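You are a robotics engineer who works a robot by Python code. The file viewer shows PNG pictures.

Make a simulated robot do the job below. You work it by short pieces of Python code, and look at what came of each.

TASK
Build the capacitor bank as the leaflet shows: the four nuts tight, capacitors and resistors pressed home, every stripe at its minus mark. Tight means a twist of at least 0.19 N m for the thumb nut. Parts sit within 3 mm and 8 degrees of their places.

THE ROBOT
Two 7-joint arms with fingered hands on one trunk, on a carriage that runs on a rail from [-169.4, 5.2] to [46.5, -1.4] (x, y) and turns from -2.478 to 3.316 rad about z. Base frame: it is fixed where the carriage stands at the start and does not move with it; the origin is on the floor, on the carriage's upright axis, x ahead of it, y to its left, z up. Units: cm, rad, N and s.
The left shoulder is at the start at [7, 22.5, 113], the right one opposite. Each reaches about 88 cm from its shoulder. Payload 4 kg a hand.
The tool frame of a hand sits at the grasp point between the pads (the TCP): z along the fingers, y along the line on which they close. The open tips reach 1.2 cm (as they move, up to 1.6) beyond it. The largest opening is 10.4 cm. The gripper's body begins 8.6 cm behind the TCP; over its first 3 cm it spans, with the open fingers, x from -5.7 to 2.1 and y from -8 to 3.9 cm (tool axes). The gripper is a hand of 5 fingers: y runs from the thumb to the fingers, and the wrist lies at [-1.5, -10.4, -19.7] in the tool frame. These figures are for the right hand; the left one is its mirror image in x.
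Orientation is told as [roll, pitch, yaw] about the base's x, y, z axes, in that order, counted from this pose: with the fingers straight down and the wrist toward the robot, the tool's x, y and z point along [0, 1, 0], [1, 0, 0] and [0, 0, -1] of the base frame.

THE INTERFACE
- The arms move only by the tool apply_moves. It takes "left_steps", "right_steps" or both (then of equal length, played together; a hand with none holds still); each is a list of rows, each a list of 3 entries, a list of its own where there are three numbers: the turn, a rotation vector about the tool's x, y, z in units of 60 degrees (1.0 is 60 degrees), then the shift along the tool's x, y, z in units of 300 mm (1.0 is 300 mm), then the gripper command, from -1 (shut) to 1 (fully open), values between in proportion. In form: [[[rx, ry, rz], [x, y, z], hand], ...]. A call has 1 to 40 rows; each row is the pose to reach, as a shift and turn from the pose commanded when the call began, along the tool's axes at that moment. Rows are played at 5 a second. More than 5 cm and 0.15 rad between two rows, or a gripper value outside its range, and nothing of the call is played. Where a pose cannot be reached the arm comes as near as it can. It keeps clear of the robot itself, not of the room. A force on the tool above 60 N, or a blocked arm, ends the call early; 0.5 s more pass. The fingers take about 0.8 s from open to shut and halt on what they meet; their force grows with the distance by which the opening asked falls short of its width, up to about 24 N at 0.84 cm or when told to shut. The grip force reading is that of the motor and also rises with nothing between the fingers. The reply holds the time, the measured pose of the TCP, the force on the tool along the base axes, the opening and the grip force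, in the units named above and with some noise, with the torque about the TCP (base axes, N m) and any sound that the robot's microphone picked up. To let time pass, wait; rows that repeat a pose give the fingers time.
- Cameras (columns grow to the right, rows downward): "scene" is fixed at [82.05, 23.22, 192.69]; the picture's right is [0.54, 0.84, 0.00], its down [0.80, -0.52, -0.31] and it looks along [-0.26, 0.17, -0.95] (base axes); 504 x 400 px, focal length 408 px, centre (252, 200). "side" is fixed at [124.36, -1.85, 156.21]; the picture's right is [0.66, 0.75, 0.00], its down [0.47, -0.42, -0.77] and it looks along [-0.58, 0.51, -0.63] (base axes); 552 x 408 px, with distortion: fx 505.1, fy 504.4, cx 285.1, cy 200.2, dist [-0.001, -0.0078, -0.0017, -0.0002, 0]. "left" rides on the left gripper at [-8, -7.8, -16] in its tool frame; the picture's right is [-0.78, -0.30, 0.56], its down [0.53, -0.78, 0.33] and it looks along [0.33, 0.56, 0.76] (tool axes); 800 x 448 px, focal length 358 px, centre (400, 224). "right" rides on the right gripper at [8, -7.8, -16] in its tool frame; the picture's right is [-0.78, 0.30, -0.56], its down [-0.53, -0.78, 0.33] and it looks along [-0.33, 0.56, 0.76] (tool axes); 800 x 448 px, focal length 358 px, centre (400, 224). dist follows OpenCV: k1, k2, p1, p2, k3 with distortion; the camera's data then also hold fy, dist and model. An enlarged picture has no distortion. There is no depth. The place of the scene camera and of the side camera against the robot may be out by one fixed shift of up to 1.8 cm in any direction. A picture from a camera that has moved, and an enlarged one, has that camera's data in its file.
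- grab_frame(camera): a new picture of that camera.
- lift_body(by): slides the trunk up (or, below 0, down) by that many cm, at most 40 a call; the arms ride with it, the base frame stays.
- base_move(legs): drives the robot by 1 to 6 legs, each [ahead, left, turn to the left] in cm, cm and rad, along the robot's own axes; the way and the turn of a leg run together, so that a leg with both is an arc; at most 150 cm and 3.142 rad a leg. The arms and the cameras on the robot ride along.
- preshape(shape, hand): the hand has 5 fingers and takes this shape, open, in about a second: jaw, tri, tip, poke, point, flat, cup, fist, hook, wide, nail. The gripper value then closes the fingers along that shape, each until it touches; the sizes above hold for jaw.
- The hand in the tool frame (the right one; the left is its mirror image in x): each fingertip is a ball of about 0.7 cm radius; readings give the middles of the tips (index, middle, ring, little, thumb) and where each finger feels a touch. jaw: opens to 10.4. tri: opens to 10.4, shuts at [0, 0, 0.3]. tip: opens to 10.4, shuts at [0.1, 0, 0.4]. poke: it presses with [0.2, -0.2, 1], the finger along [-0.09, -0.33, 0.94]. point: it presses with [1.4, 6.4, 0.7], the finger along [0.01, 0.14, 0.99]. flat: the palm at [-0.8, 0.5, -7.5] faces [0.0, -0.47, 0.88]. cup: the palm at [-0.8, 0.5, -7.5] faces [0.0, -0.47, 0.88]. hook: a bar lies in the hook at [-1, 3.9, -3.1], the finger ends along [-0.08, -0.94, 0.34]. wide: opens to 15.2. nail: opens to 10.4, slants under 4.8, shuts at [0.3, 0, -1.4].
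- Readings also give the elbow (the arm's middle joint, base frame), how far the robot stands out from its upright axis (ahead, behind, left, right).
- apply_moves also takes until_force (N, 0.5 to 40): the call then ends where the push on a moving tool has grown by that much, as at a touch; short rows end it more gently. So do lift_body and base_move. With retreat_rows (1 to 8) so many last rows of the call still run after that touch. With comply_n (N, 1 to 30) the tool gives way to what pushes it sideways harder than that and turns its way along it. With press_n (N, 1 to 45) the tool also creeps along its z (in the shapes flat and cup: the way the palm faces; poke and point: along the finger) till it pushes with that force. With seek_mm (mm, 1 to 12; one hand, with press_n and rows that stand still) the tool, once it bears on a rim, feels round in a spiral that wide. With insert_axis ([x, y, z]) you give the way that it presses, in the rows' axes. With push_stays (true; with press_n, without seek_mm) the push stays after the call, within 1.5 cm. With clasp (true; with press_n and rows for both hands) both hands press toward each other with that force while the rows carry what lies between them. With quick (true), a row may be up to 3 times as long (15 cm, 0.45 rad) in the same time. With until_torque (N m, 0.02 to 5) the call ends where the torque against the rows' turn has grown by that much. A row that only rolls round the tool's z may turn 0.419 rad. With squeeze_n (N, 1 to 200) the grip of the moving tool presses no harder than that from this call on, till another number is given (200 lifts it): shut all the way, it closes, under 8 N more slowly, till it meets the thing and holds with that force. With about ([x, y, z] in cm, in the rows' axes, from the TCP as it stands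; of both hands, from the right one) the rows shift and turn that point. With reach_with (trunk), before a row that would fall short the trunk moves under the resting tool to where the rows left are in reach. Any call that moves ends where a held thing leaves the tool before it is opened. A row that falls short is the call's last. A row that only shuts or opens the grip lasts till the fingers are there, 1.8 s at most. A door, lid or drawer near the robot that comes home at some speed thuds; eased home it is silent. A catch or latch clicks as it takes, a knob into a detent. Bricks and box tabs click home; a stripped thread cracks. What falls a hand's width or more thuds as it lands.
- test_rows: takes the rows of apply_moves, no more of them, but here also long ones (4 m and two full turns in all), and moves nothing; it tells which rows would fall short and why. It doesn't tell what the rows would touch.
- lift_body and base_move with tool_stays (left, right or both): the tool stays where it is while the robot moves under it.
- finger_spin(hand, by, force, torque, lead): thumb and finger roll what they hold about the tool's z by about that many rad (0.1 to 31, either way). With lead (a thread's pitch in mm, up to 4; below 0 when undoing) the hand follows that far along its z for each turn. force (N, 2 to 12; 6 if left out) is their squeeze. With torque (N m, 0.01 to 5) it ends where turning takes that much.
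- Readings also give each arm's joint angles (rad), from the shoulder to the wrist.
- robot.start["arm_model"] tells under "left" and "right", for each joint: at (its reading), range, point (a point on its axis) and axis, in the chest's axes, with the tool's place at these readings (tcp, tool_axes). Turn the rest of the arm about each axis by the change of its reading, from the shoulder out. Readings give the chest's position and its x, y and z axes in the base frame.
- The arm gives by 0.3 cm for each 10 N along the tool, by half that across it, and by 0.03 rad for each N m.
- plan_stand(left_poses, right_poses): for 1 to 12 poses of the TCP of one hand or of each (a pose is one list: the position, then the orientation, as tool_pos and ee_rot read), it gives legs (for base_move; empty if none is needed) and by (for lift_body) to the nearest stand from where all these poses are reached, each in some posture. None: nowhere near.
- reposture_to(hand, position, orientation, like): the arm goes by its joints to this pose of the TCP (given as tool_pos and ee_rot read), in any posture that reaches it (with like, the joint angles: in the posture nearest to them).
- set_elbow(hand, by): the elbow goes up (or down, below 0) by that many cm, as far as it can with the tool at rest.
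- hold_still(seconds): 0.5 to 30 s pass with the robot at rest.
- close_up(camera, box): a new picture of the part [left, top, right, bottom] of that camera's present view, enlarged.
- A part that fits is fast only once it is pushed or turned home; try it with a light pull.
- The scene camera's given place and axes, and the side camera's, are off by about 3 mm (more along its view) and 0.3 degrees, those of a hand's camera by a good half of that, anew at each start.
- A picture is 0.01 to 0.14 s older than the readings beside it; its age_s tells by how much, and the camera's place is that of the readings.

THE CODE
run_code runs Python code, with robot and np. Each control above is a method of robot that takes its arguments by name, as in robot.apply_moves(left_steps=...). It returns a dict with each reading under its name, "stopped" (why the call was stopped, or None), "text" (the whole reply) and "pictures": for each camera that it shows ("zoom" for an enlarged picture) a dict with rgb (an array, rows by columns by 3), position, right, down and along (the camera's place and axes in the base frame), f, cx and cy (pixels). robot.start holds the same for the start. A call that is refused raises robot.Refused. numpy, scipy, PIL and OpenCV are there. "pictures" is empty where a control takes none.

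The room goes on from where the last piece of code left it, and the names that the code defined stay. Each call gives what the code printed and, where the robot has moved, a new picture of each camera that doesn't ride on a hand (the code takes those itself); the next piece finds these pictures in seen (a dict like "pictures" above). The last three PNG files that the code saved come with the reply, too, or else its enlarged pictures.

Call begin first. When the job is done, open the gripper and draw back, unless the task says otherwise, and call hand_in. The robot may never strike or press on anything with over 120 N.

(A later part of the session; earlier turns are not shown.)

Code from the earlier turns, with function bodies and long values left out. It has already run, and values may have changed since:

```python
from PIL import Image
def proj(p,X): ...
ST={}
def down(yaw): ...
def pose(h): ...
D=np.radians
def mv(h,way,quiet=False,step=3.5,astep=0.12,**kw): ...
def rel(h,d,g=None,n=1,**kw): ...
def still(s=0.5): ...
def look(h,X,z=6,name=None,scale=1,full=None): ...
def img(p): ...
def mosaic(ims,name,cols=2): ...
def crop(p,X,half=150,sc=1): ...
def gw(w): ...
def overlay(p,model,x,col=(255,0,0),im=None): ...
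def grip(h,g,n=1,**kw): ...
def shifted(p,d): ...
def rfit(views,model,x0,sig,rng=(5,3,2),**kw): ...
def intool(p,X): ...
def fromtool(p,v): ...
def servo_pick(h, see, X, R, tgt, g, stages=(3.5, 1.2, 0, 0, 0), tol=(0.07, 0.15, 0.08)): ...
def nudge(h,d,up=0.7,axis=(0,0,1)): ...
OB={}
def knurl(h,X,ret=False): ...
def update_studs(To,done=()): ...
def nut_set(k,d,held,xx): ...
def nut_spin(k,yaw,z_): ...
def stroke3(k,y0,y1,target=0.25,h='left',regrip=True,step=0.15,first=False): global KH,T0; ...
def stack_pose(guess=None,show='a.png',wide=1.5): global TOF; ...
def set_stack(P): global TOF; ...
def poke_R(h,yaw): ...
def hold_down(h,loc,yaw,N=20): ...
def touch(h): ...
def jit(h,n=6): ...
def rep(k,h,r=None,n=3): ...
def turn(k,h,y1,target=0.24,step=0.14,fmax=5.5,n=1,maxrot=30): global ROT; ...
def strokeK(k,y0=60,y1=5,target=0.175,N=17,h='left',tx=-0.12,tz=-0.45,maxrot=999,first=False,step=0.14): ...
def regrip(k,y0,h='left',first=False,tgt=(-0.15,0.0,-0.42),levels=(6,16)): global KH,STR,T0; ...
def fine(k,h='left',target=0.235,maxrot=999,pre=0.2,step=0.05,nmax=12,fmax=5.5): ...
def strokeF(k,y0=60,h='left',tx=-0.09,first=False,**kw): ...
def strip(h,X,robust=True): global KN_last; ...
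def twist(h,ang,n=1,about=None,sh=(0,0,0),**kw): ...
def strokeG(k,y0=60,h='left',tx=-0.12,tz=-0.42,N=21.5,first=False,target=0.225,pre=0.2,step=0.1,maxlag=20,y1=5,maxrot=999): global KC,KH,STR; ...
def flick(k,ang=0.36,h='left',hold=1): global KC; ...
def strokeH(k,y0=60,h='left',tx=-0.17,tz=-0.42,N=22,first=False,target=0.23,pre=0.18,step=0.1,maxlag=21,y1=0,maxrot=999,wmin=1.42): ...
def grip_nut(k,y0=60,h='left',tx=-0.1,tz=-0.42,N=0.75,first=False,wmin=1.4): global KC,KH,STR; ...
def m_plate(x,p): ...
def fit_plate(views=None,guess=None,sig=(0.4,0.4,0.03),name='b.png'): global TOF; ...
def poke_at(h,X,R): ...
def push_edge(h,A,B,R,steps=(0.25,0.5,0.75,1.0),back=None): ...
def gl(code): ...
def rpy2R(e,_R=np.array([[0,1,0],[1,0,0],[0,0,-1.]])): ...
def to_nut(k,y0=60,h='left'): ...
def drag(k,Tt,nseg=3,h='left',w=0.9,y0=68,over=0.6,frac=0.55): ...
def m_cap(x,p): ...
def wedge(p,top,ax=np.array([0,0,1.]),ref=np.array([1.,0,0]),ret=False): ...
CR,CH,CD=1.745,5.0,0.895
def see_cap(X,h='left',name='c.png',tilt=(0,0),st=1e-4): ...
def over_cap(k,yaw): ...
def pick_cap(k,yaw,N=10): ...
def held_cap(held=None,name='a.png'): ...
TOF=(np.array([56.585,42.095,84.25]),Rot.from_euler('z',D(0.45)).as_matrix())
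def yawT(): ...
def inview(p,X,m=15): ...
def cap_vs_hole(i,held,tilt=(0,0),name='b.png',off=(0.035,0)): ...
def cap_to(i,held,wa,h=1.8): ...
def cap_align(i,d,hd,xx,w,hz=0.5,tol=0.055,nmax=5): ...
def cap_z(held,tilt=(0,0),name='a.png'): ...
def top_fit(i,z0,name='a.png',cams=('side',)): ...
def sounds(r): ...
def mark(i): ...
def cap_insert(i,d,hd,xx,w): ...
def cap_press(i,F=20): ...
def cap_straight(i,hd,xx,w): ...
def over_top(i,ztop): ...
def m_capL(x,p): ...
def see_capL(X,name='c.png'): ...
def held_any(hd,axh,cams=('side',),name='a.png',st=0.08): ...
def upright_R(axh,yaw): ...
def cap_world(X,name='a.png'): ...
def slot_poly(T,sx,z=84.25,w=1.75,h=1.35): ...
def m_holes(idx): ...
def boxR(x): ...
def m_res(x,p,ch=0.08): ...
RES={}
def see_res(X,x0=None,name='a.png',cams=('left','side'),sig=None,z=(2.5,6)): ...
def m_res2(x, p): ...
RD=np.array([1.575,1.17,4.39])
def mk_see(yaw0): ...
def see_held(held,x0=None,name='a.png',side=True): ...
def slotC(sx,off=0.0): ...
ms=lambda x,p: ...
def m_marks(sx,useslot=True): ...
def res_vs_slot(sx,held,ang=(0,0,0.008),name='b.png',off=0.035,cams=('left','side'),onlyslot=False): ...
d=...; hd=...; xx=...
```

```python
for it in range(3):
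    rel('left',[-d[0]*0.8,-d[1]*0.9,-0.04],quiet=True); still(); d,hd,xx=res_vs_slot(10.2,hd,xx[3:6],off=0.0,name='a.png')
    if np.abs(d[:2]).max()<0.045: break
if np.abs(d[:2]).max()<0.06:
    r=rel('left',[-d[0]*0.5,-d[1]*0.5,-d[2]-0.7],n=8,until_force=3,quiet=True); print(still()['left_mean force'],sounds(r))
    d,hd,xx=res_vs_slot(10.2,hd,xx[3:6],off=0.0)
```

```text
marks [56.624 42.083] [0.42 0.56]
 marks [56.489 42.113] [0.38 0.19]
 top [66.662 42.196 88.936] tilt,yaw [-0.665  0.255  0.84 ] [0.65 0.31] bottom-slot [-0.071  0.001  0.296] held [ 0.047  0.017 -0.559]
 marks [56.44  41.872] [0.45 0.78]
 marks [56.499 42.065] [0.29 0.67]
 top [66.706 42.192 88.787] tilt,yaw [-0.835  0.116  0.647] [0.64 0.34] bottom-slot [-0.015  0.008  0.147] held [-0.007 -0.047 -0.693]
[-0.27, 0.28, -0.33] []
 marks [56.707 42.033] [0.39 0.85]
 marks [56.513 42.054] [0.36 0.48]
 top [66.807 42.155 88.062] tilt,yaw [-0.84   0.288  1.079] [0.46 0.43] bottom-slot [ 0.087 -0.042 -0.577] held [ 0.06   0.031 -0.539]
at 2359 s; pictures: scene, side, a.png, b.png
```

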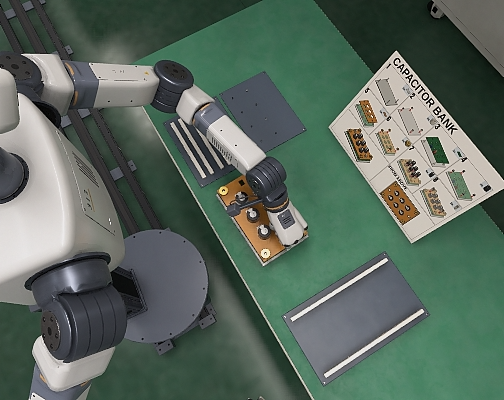

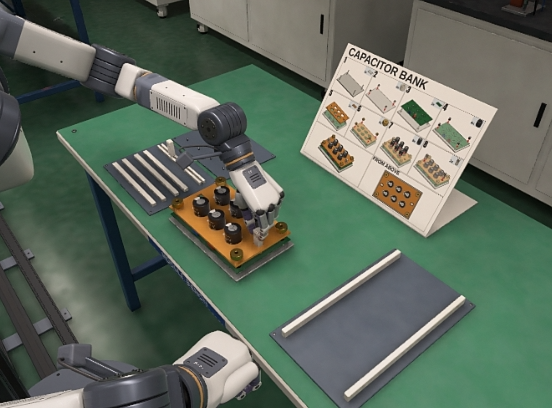

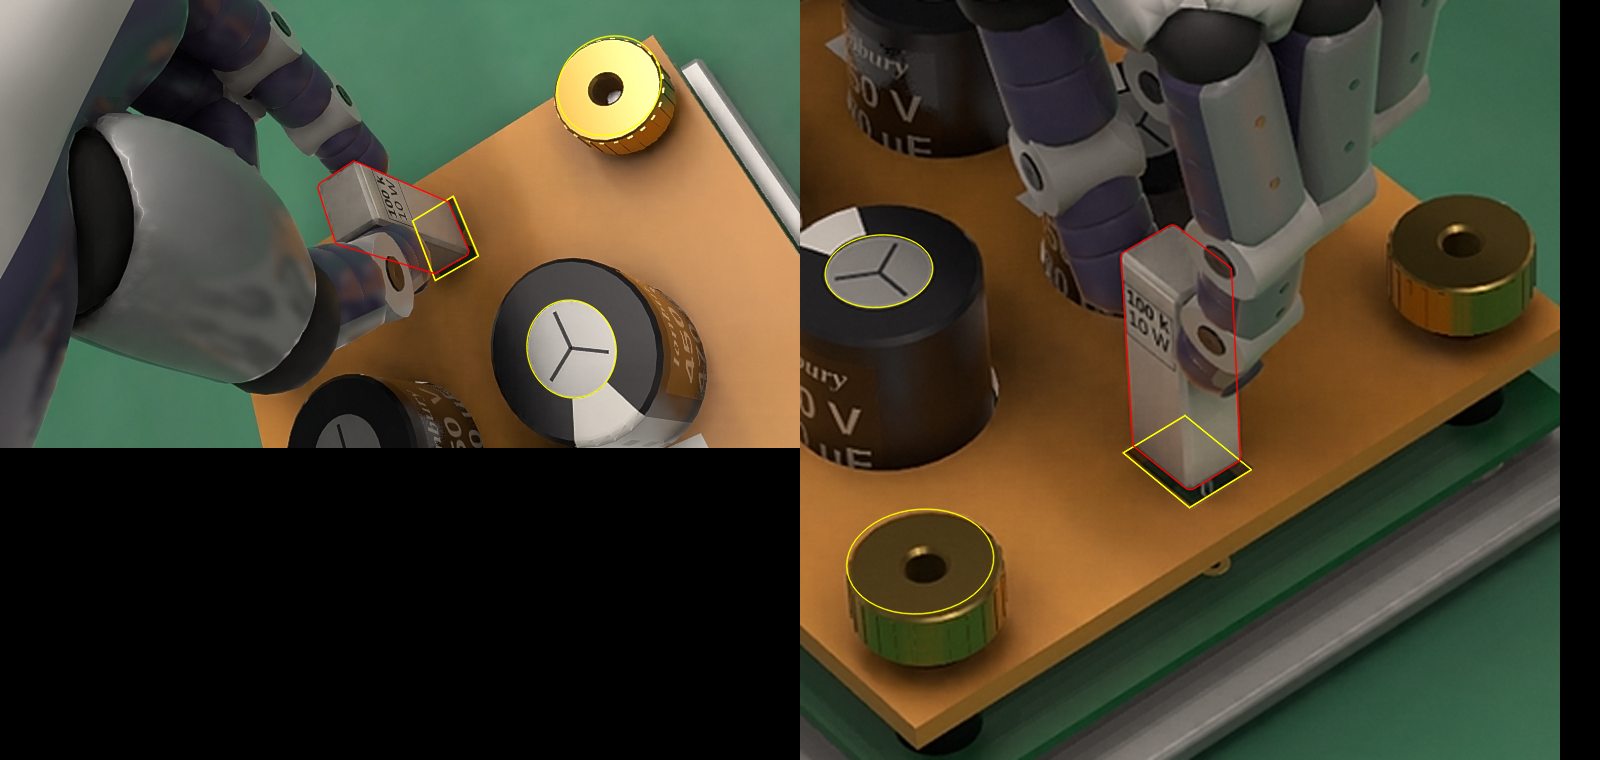

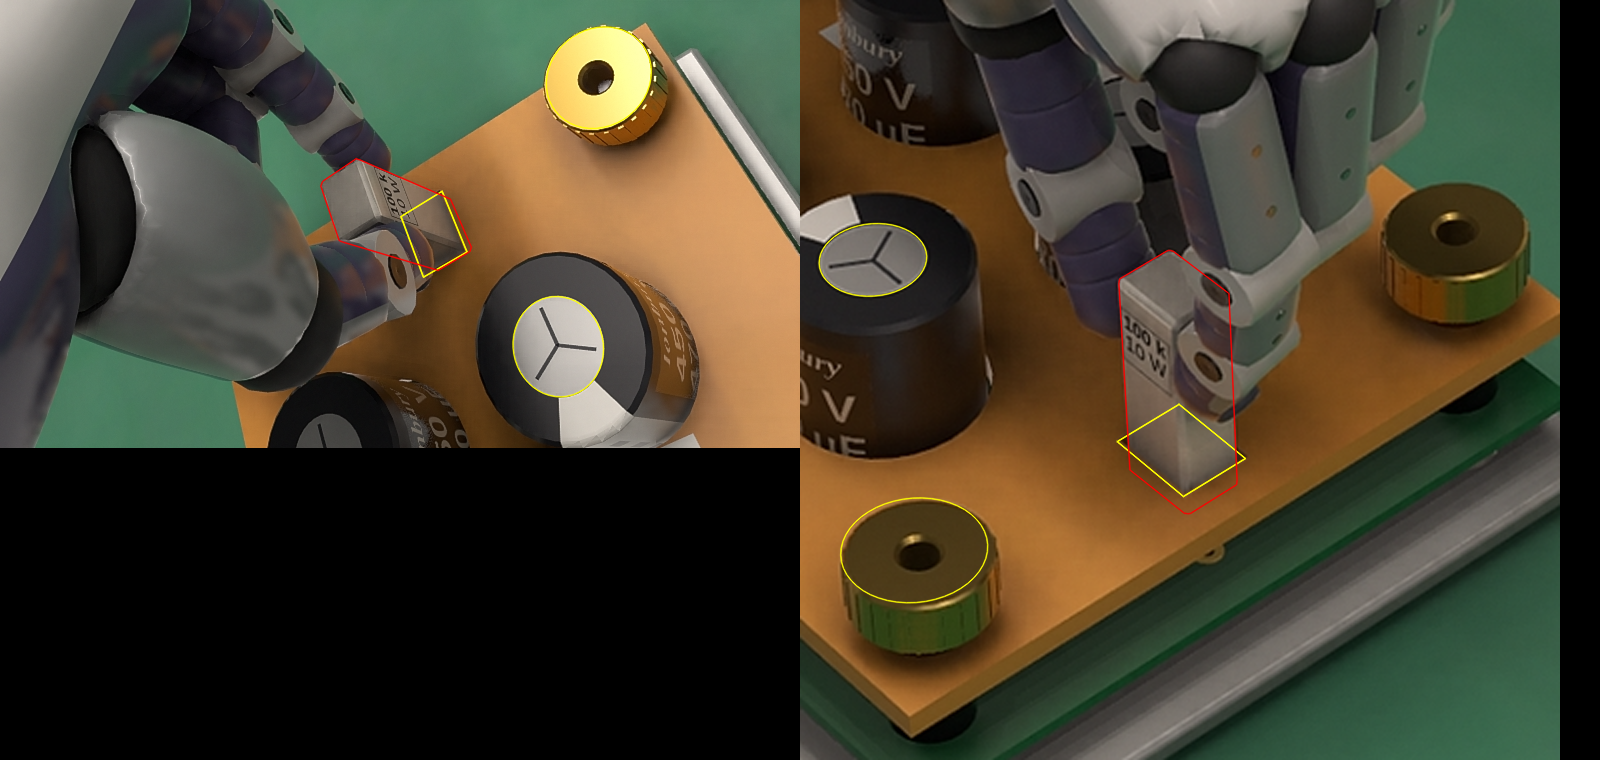

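```python
p0=pose('left')[0]; ztop0=xx[2]
r=rel('left',[0,0,-1.6],n=16,until_force=5); sn=sounds(r); r=still(); print(sn,sounds(r),r['left_mean force'],touch('left'),'moved',pose('left')[0]-p0)
d,hd,xx=res_vs_slot(10.2,hd,xx[3:6],off=0.0)
```

```text
t=2362.5 left p=[66.64, 42.04, 86.41] rpy=[0.006, -0.034, -0.002] F=[0.4, 0.5, 0.4] T=[0.01, -0.02, 0.0] w=1.19 ff=9.7 STOP:stopped in row 14 (left hand): the force on the tool changed by as much as was asked; the commanded pose now lies on the row's line, as far along as the tool got | left_touch: [[-0.15, 0.81, 0.35], -, -, -, [0.06, -0.87, 0.29]] / left joints allow a turn about the tool's z of: [1.222, -1.571] / stopped in row 14 (left hand): the force on the tool changed by as much as was asked; the commanded pose now lies on the row's line, as far along as the tool got
[] [] [-0.1, 0.07, 0.52] ['[[-0.04, 0.84, 0.41], -, -, -, [-0.07, -0.8, 0.28]]'] moved [-0.07  0.06 -1.04]
 marks [56.544 42.075] [0.48 0.48]
 marks [56.517 42.058] [0.38 0.56]
 top [66.83  42.082 87.011] tilt,yaw [-1.894 -1.507  0.51 ] [0.35 0.47] bottom-slot [ 0.19   0.022 -1.626] held [ 0.003 -0.023 -0.668]
at 2363 s; pictures: scene, side, b.png
```

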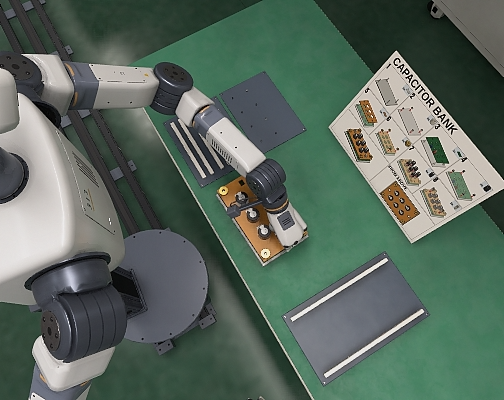

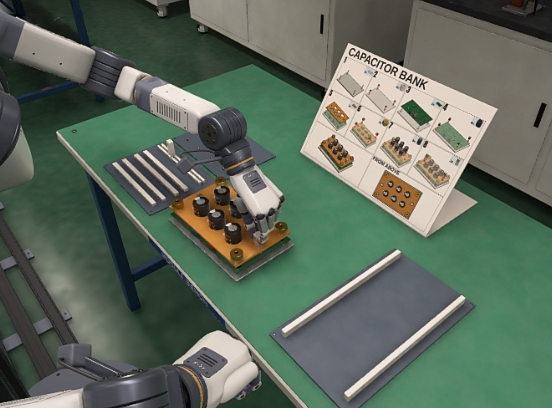

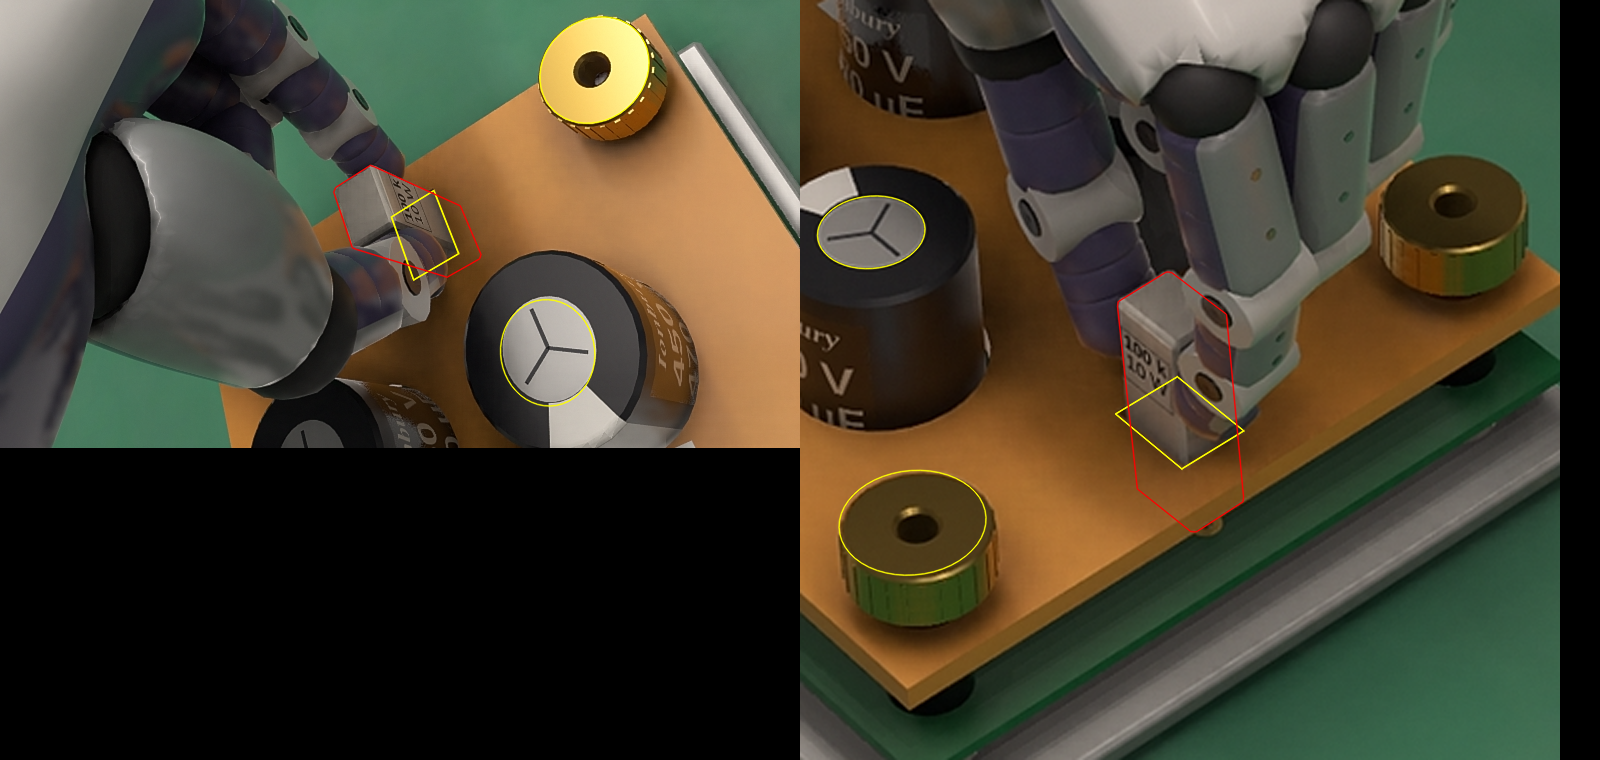

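```python
r=grip('left',-1,n=2,squeeze_n=18,quiet=True); r=still(); print(r['left_mean force'],r['left_finger_force'],r['left_gripper_width'])
p0=pose('left')[0]
r=rel('left',[0,0,-1.1],n=14,until_force=15); sn=sounds(r); r=still(); print(sn,sounds(r),r['left_mean force'],touch('left'),'moved',pose('left')[0]-p0)
d,hd,xx=res_vs_slot(10.2,hd,(0,0,0.008),off=0.0)
```

```text
[-0.05, 0.31, 0.35] 18.4 1.09
t=2367.4 left p=[66.73, 42.15, 85.82] rpy=[0.008, -0.039, -0.001] F=[-1.8, 0.4, 11.9] T=[-0.06, 0.04, 0.05] w=1.13 ff=18.4 | left_touch: [[-0.2, 0.87, 0.41], -, -, -, [-0.16, -0.86, 0.2]] / left joints allow a turn about the tool's z of: [1.222, -1.396] / heard: snap
['heard: snap'] [] [-2.32, 0.18, 10.31] ['[[-0.37, 0.84, 0.41], -, -, -, [-0.19, -0.76, 0.29]]'] moved [ 0.07  0.07 -0.59]
 marks [56.473 41.954] [0.42 0.59]
 marks [56.559 42.115] [0.29 0.68]
 top [66.91  41.992 86.663] tilt,yaw [ 1.686 -1.386  0.262] [0.37 0.39] bottom-slot [-0.004 -0.077 -1.974] held [-0.188 -0.004 -0.859]
at 2368 s; pictures: scene, side, b.png
```

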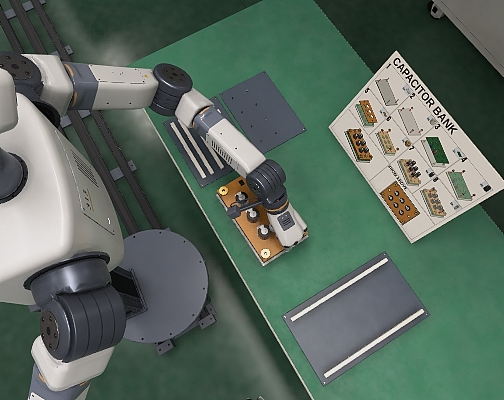

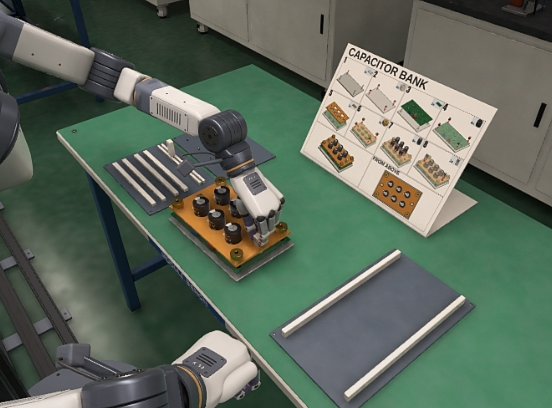

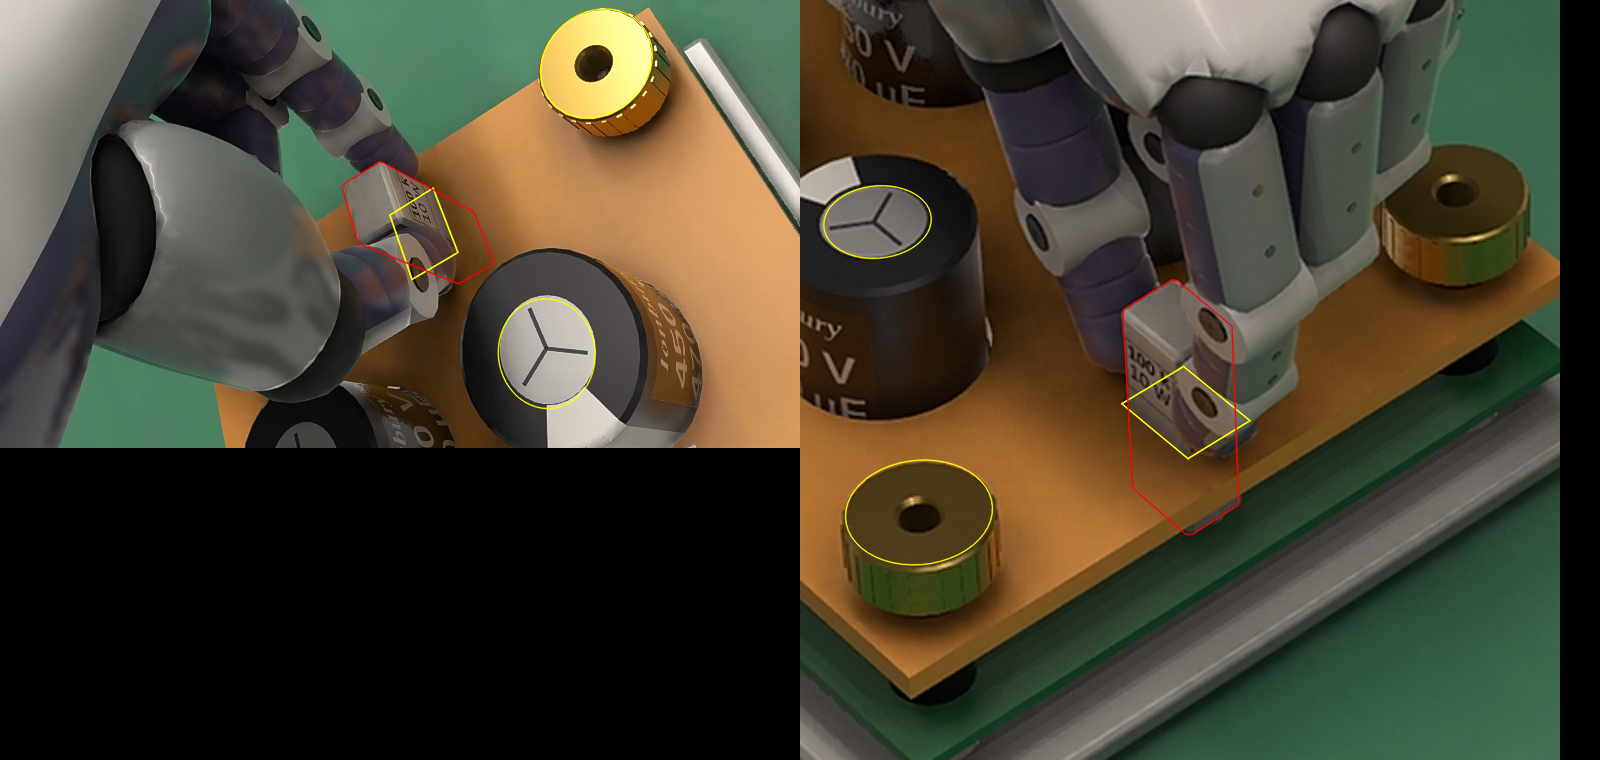

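```python
rel('left',[0,0,0.25],n=2,quiet=True); print(still()['left_mean force'])
grip('left',gw(2.3),squeeze_n=6,quiet=True); r=still(); print(r['left_mean force'],touch('left'),r['left_gripper_width'])
rel('left',[0,0,3.5],n=4,until_force=4); still()
def res_top(sx,z0=86.6,name='a.png',cams=('left','side')):
    S=slotC(sx,0.05); X=np.r_[S[:2],z0]; c=X-[0,0,1.2]
    V=[look('left',c,z=3) if cm=='left' else crop(look(cm,c,z=6),c,170,2) for cm in cams]; V2=[]
    for p in V:
        xs,q=rfit([p],m_marks(sx,False),TOF[0][:2].copy(),[0.12,0.12],N=40); V2.append(shifted(p,np.r_[TOF[0][:2]-xs,0])); print(' marks',xs,q)
    def m(x,p):
        y=np.r_[x[:6],RD[:2],x[2]-84.25]; return m_res(y,p)
    xx,q=rfit(V2,m,np.r_[X,0,0,0.008],[0.08,0.08,0.2,0.01,0.01,0.04],N=120); print('res top',xx[:3],np.degrees(xx[3:]),q,'vs slot',xx[:2]-slotC(sx)[:2])
    mosaic([overlay(p,m,xx) for p in V2],name); return xx
xR=res_top(10.2)
```

```text
[-1.62, 0.6, 7.47]
[-0.15, 0.24, 0.12] [] 2.22
t=2373.4 left p=[66.64, 42.08, 89.06] rpy=[0.008, -0.033, 0.0] F=[0.2, 1.4, -0.4] T=[-0.04, -0.01, -0.01] w=2.22 ff=0.1 | left joints allow a turn about the tool's z of: [1.396, -1.571]
 marks [56.561 42.09 ] [0.54 0.27]
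 marks [56.624 42.073] [0.61 0.54]
res top [66.866 42.122 86.7  ] [0.697 0.259 1.384] [0.51 0.61] vs slot [ 0.081 -0.053]
at 2374 s; pictures: scene, side, a.png
```

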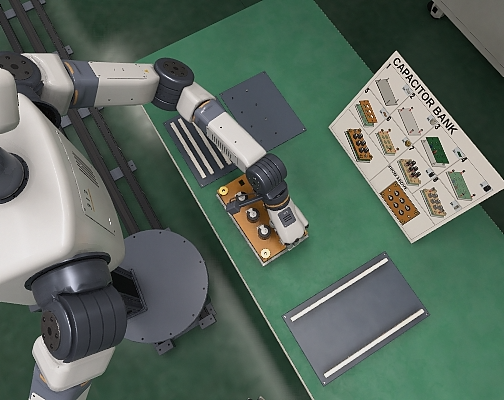

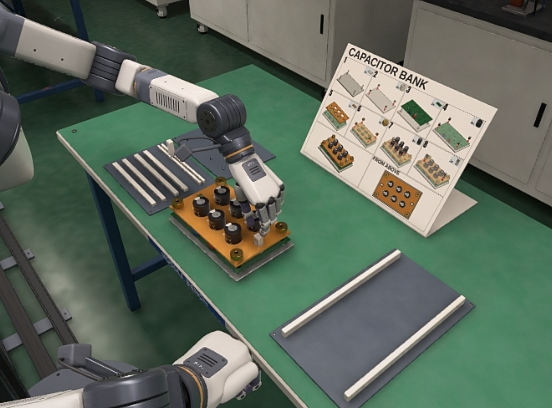

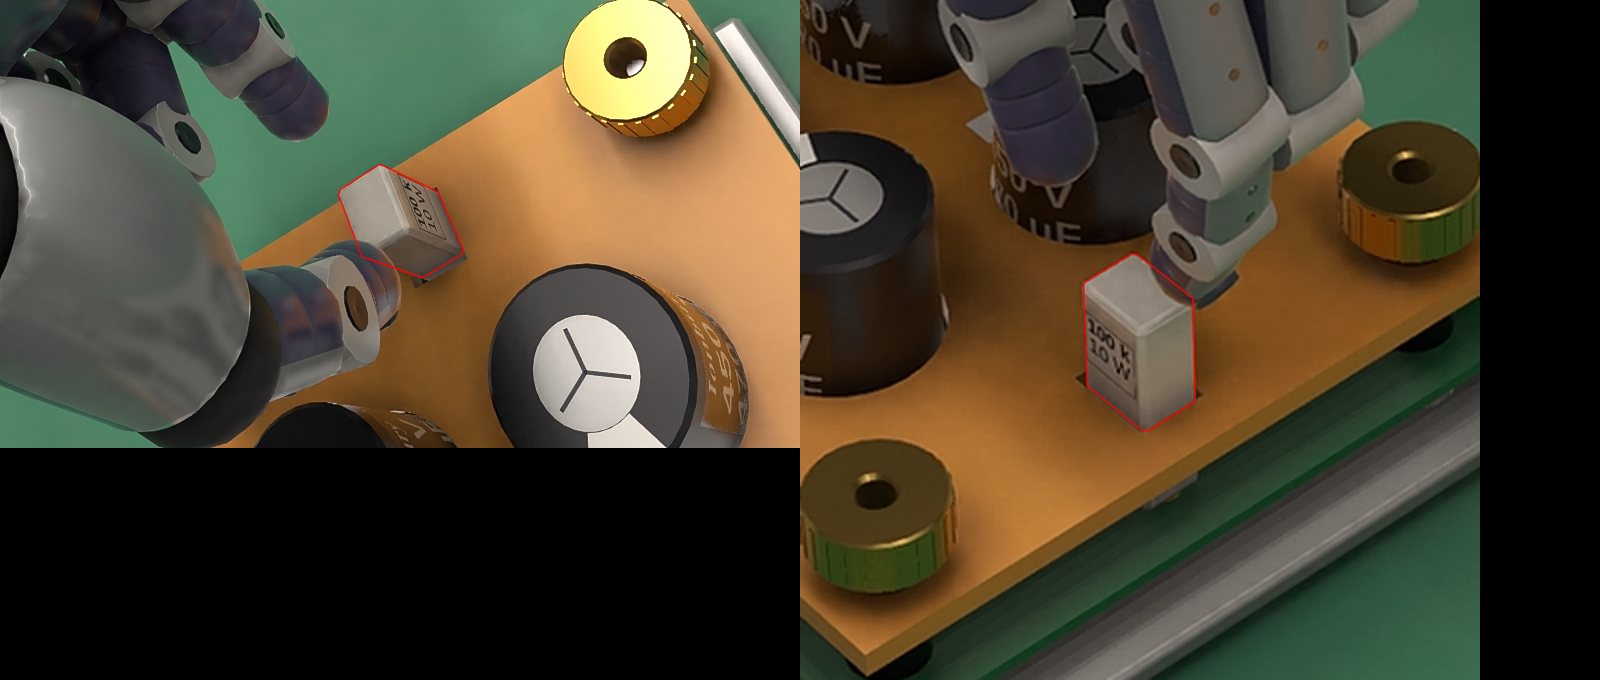

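```python
S=slotC(10.2); ps=look('side',S+[0,0,-0.5],z=6); ps=shifted(ps,np.r_[TOF[0][:2]-[56.49,42.112],0]); pc=crop(ps,S+[0,0,-0.3],95,4)
def m(x,p): return m_res(np.r_[x[:6],RD[:2],x[2]-84.25],p)
xx,q=rfit([crop(ps,S,150,2)],m,np.r_[S[0]+0.07,S[1],86.6,0,0,0.008],[0.03,0.03,0.2,0.005,0.005,0.04],N=100); print(xx,q,CH)
im=img(pc); im2=overlay(pc,m_res,np.r_[xx,RD]); im2=overlay(pc,lambda x,p:[proj(p,slot_poly(TOF,10.27,82.14,1.575,1.17))],None,(0,255,255),im=im2)
mosaic([im,im2],'a.png')
```

```text
[66.92  42.127 86.611 -0.001  0.005  0.021] [0.48 0.45] 5.0
at 2374 s; pictures: a.png
```

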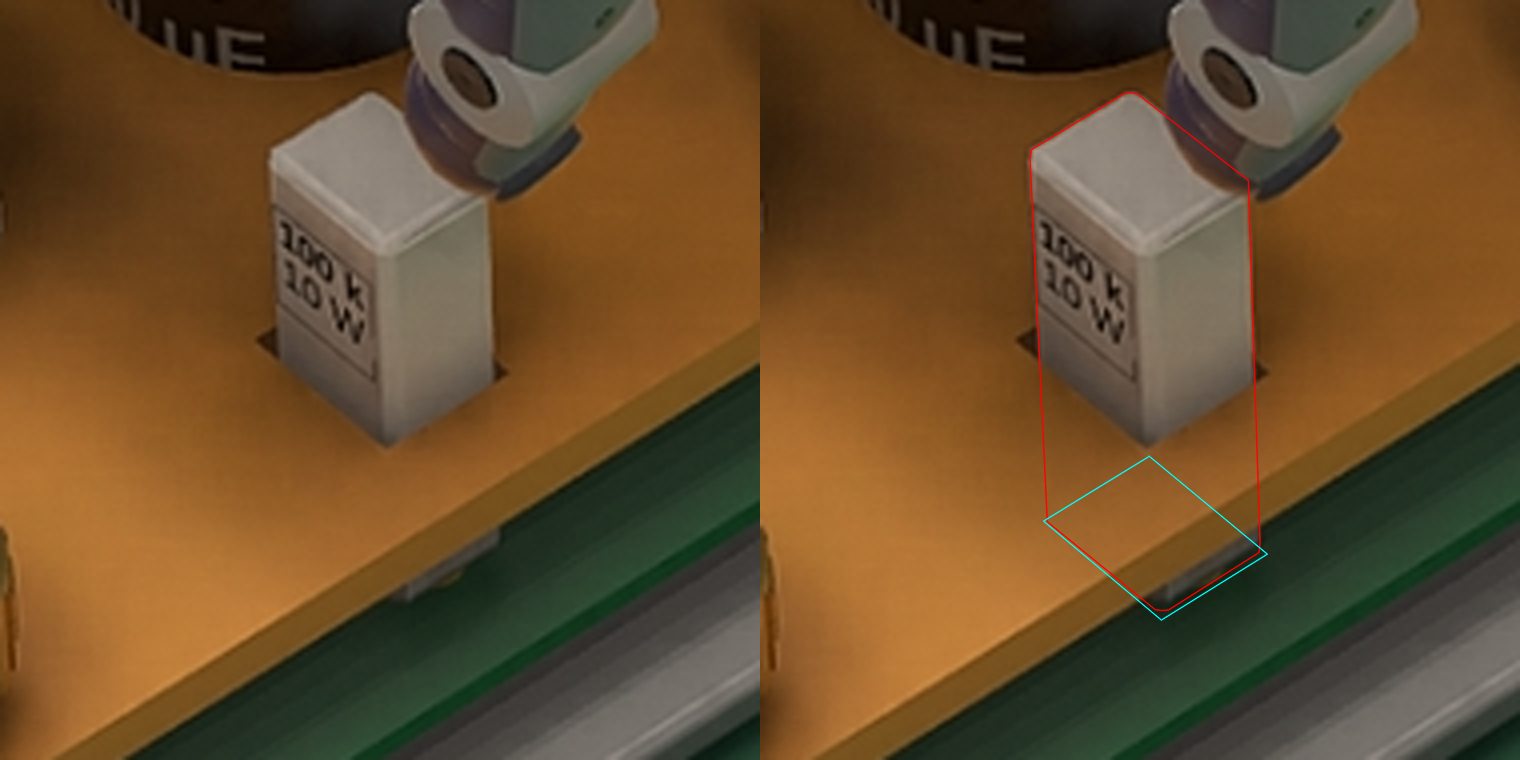

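```python
def side_top(sx,ref):
    S=slotC(sx); ps=look('side',S+[0,0,-0.5],z=6); ps=shifted(ps,np.r_[TOF[0][:2]-ref,0])
    m=lambda x,p:m_res(np.r_[x[:6],RD[:2],x[2]-84.25],p)
    xx,q=rfit([crop(ps,S,150,2)],m,np.r_[S[0]+0.07,S[1],86.6,0,0,0.008],[0.03,0.03,0.2,0.005,0.005,0.04],N=100); print('side top',xx,q); return crop(ps,S+[0,0,-0.3],95,4)
def top_press(sx,xR,F=16):
    r=grip('left',-1,squeeze_n=12,quiet=True); r=still(); ft=np.array(r['left_fingertips']); print(ft[[0,4]])
    X=xR[:3]; ph=look('left',X-[0,0,1],z=3)
    m=lambda x,p:m_res(np.r_[x[:6],RD[:2],2.36],p)
    xh,q=rfit([ph],m,np.r_[X[:2],86.6,0,0,0.008],[0.15,0.15,0.03,0.002,0.002,0.03],N=100); print('in tool',intool(ph,xh[:3]),q); mosaic([overlay(ph,m,xh)],'b.png',1)
    tip=fromtool(ph,(ft[0]+ft[4])/2); e=xh[:3]-tip; print('err',e)
    rel('left',[e[0],e[1],0],quiet=True)
    r=rel('left',[0,0,e[2]+0.7-1.0],n=20,until_force=F); sn=sounds(r); r=still(); print(sn,sounds(r),r['left_mean force'],r['left_tool_pos'],touch('left'),r['left_gripper_width'])
    rel('left',[0,0,4.0],n=3,quiet=True); still()
top_press(10.2,xR)
pc2=side_top(10.2,[56.49,42.112]); mosaic([img(pc),img(pc2)],'a.png')
```

```text
[[-0.34  0.05  0.4 ]
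 [ 0.02 -0.71  0.31]]
in tool [-0.061 -0.041  2.465] [0.58 0.44]
err [ 0.359  0.112 -2.099]
t=2384.4 left p=[66.99, 42.11, 87.68] rpy=[0.008, -0.032, -0.002] F=[-1.2, -0.5, 3.1] T=[-0.01, 0.01, 0.01] w=0.01 ff=12.1 STOP:stopped in row 20 (left hand): the force on the tool changed by as much as was asked; the commanded pose now lies on the row's line, as far along as the tool got | left joints allow a turn about the tool's z of: [1.222, -1.571] / stopped in row 20 (left hand): the force on the tool changed by as much as was asked; the commanded pose now lies on the row's line, as far along as the tool got
[] [] [-2.08, -1.15, 3.35] [67.0, 42.1, 87.68] [] 0.01
side top [66.889 42.192 86.565  0.001 -0.002  0.001] [0.62 0.31]
at 2389 s; pictures: scene, side, b.png, a.png
```

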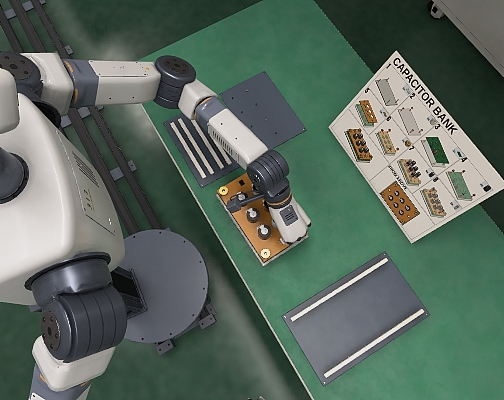

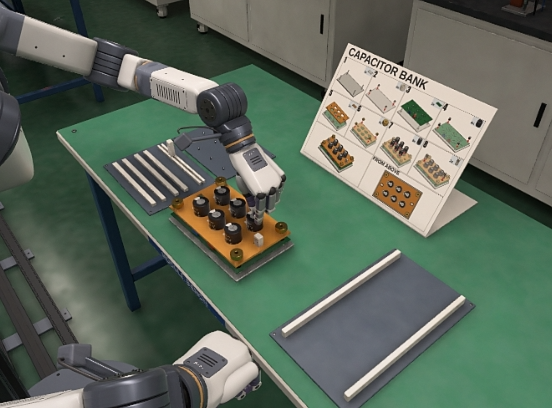

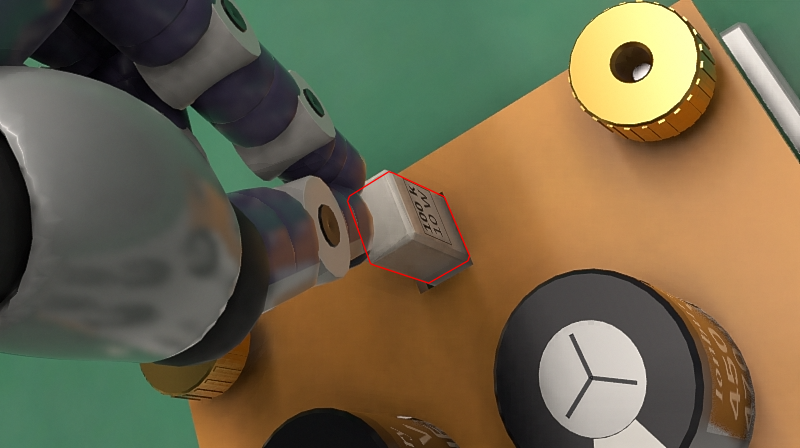

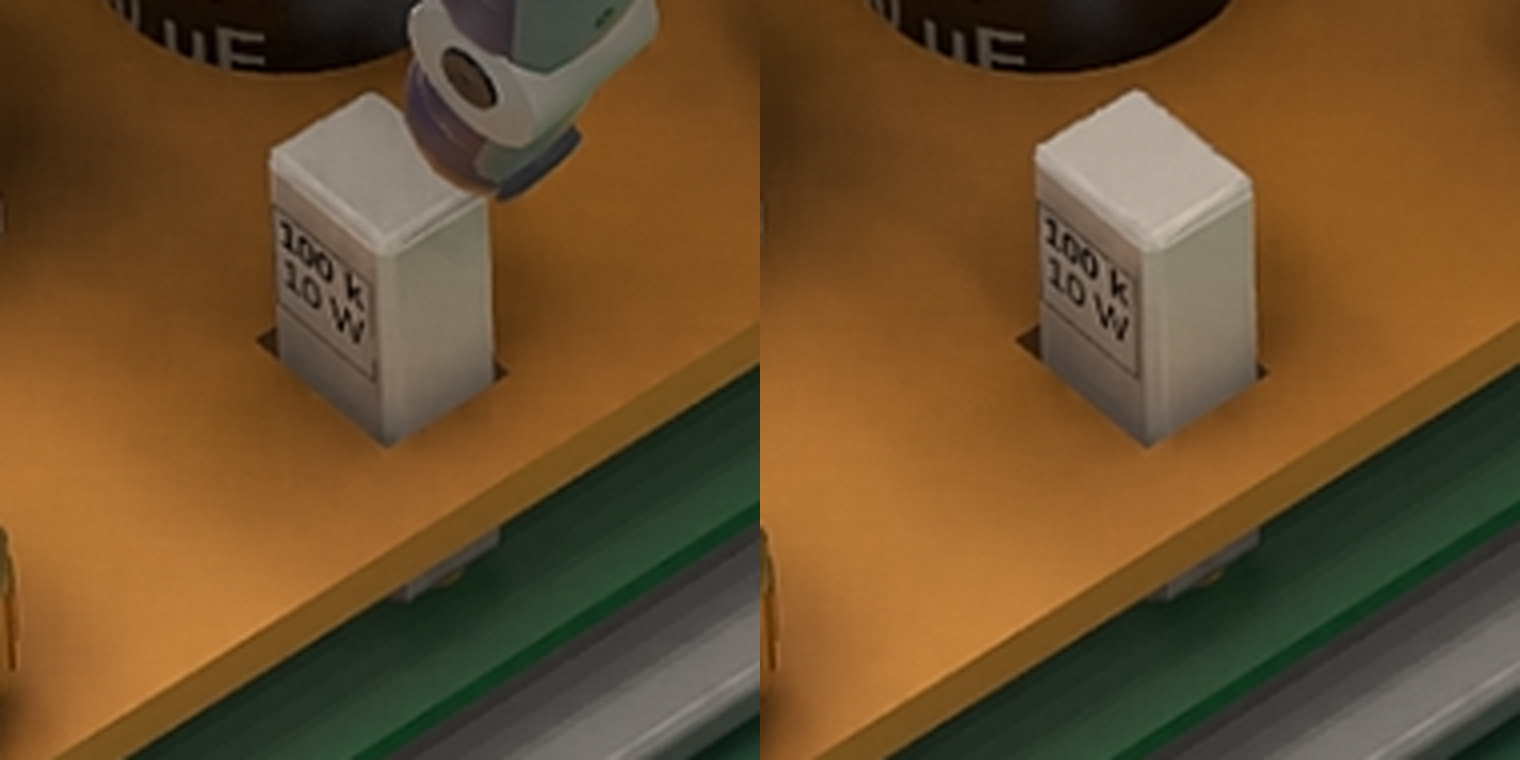

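```python
OB.pop('r1'); OB['rR']=('cyl',slotC(10.27)[:2],1.0,86.6)
p0,Rr=pose('left'); RR=down(D(-2.5))
mv('left',[(np.r_[p0[:2],94],Rr,gw(2.9)),([24.2,47.6,94],RR,gw(2.9))],step=3); still()
X2=RES['r2'].copy(); X2[6:]=RD
V_=see_res(X2[:3])
xs,q=rfit([V_[1]],m_res,X2,[0.2,0.2,0.05,1e-3,1e-3,0.08,1e-3,1e-3,1e-3],N=100); print('side',xs,q)
xh,q=rfit([V_[0]],m_res,X2,[0.3,0.3,0.05,1e-3,1e-3,0.08,1e-3,1e-3,1e-3],N=100); print('hand',xh,q)
mosaic([overlay(V_[0],m_res,xh),overlay(V_[1],m_res,xs)],'b.png')
```

```text
t=2394.7 left p=[24.1, 47.39, 93.99] rpy=[-0.007, 0.0, -0.04] F=[-0.4, 0.1, 0.3] T=[0.0, 0.01, -0.02] w=2.87 ff=0.1 | left joints allow a turn about the tool's z of: [2.443, -3.316]
side [24.315 47.7   85.932  0.    -0.003 -0.014  1.575  1.17   4.39 ] [0.77 0.23]
hand [24.098 47.864 85.92   0.001 -0.002 -0.026  1.575  1.169  4.39 ] [0.9  0.21]
at 2395 s; pictures: scene, side, b.png
```

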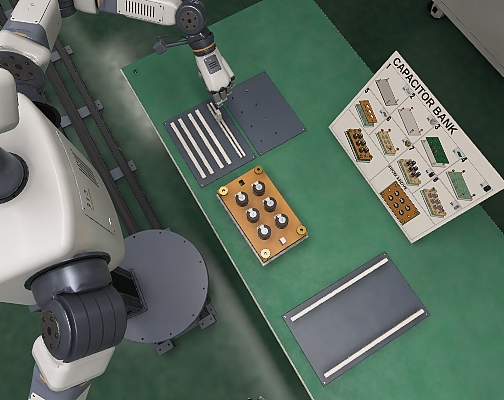

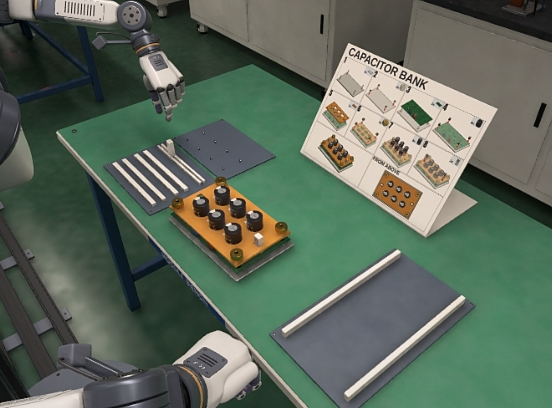

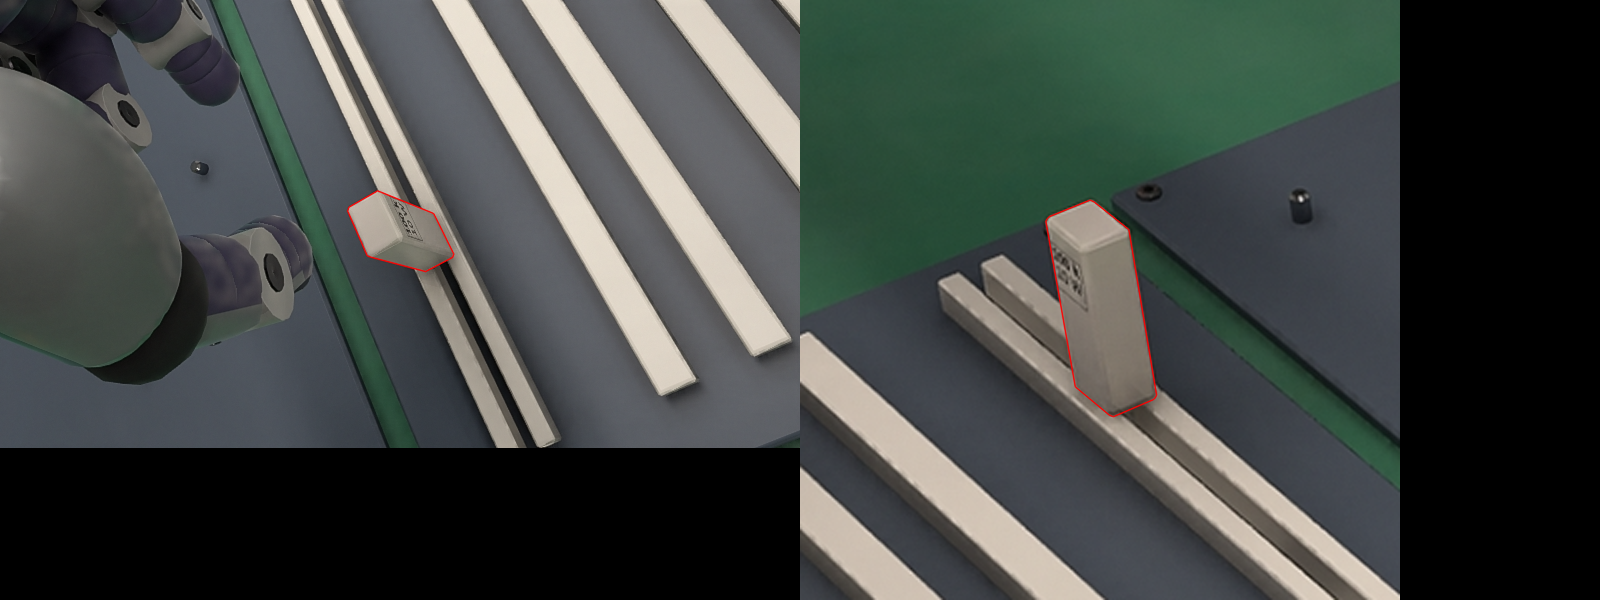

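```python
RR=down(D(-1.4))
xx,pz=servo_pick('left',mk_see(-0.024),[24.1,47.75,85.91],RR,[-0.02,-0.04,-0.6],gw(2.9),stages=(4.0,2.0,0,0,0),tol=(0.06,0.1,0.15))
print(touch('left'),ST['left_mean force'])
ps=crop(look('side',xx[:3]-[0,0,1.5],z=6),xx[:3]-[0,0,1.5],150,2); Image.fromarray(img(ps)).save('b.png')
```

```text
yaw -1.9
 stage 0 X [24.066 47.691 85.85   0.     0.   ] [0.77 0.27] err [-0.164 -0.238  4.21 ]
   yaw -0.8
 stage 1 X [23.868 47.555 85.838 -0.    -0.001] [0.74 0.29] err [-0.149 -0.061  1.751]
   yaw -2.1
 stage 2 X [24.042 47.582 85.872 -0.    -0.001] [0.83 0.22] err [0.02  0.084 0.128]
[] [-0.06, -0.66, -0.41]
at 2399 s; pictures: scene, side, a.png, b.png
```

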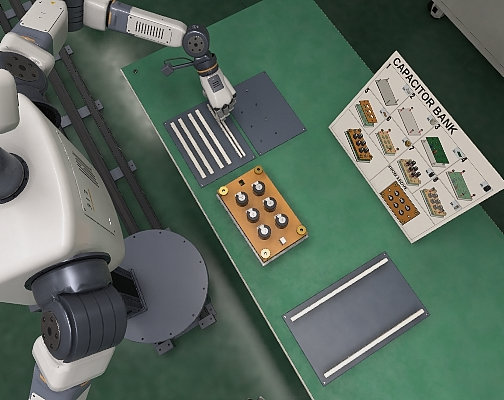

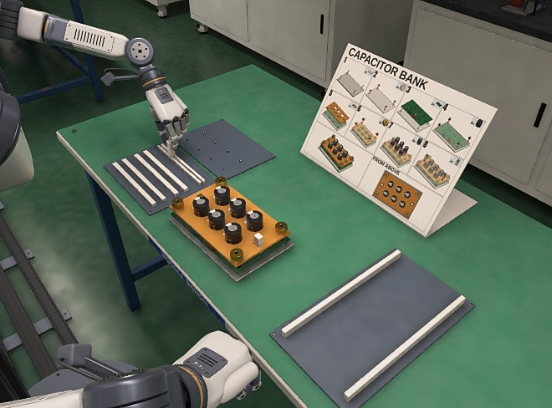

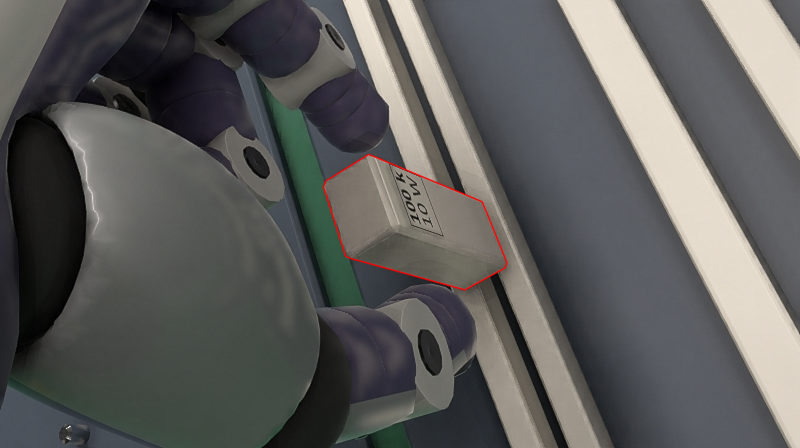

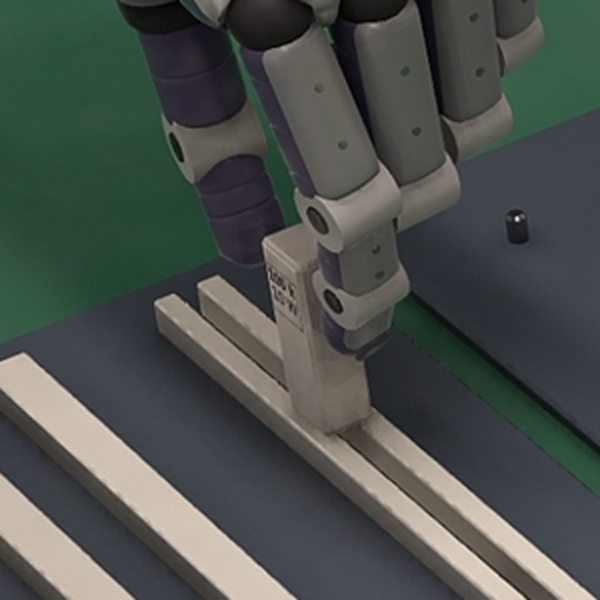

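```python
held0=intool(pz,xx[:3])
r=grip('left',-1,squeeze_n=5); print(touch('left'))
r=grip('left',-1,n=2,squeeze_n=10); r=still(); print(touch('left'),r['left_mean force'],r['left_gripper_width'])
rel('left',[0,0,2.6],n=4); r=still(); print(r['left_mean force'],r['left_gripper_width'])
hd,xx=see_held(held0)
```

```text
t=2400.4 left p=[24.0, 47.6, 85.28] rpy=[0.003, 0.003, -0.025] F=[-0.1, -0.4, 0.2] T=[0.01, 0.0, -0.01] w=1.15 ff=4.7 | left_touch: [[-0.06, 0.92, 0.46], -, -, -, [0.05, -0.69, 0.22]] / left joints allow a turn about the tool's z of: [2.443, -3.491]
['[[-0.06, 0.92, 0.46], -, -, -, [0.05, -0.69, 0.22]]']
t=2401.1 left p=[24.01, 47.6, 85.28] rpy=[0.003, 0.003, -0.025] F=[-0.1, 0.1, -0.5] T=[0.04, 0.0, 0.0] w=1.15 ff=10.0 | left_touch: [[-0.03, 0.87, 0.36], -, -, -, [-0.01, -0.75, 0.24]] / left joints allow a turn about the tool's z of: [2.443, -3.491]
['[[-0.04, 0.96, 0.42], -, -, -, [0.08, -0.63, 0.27]]'] [-0.24, -0.31, -0.09] 1.15
t=2402.8 left p=[23.88, 47.66, 87.95] rpy=[0.003, 0.003, -0.025] F=[-0.8, -0.8, -0.4] T=[-0.01, -0.03, -0.02] w=1.15 ff=10.4 | left_touch: [[-0.03, 0.88, 0.34], -, -, -, [-0.06, -0.66, 0.33]] / left joints allow a turn about the tool's z of: [2.443, -2.618]
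[-0.2, 0.22, 0.13] 1.15
 held [ 0.041  0.19  -0.407] tilt/yaw deg [ 1.501  0.317 -2.542] [0.68 0.21]
 side [24.34  47.68  88.571] [ 1.736 -0.116 -0.787] [0.66 0.2 ]
at 2403 s; pictures: scene, side, a.png
```

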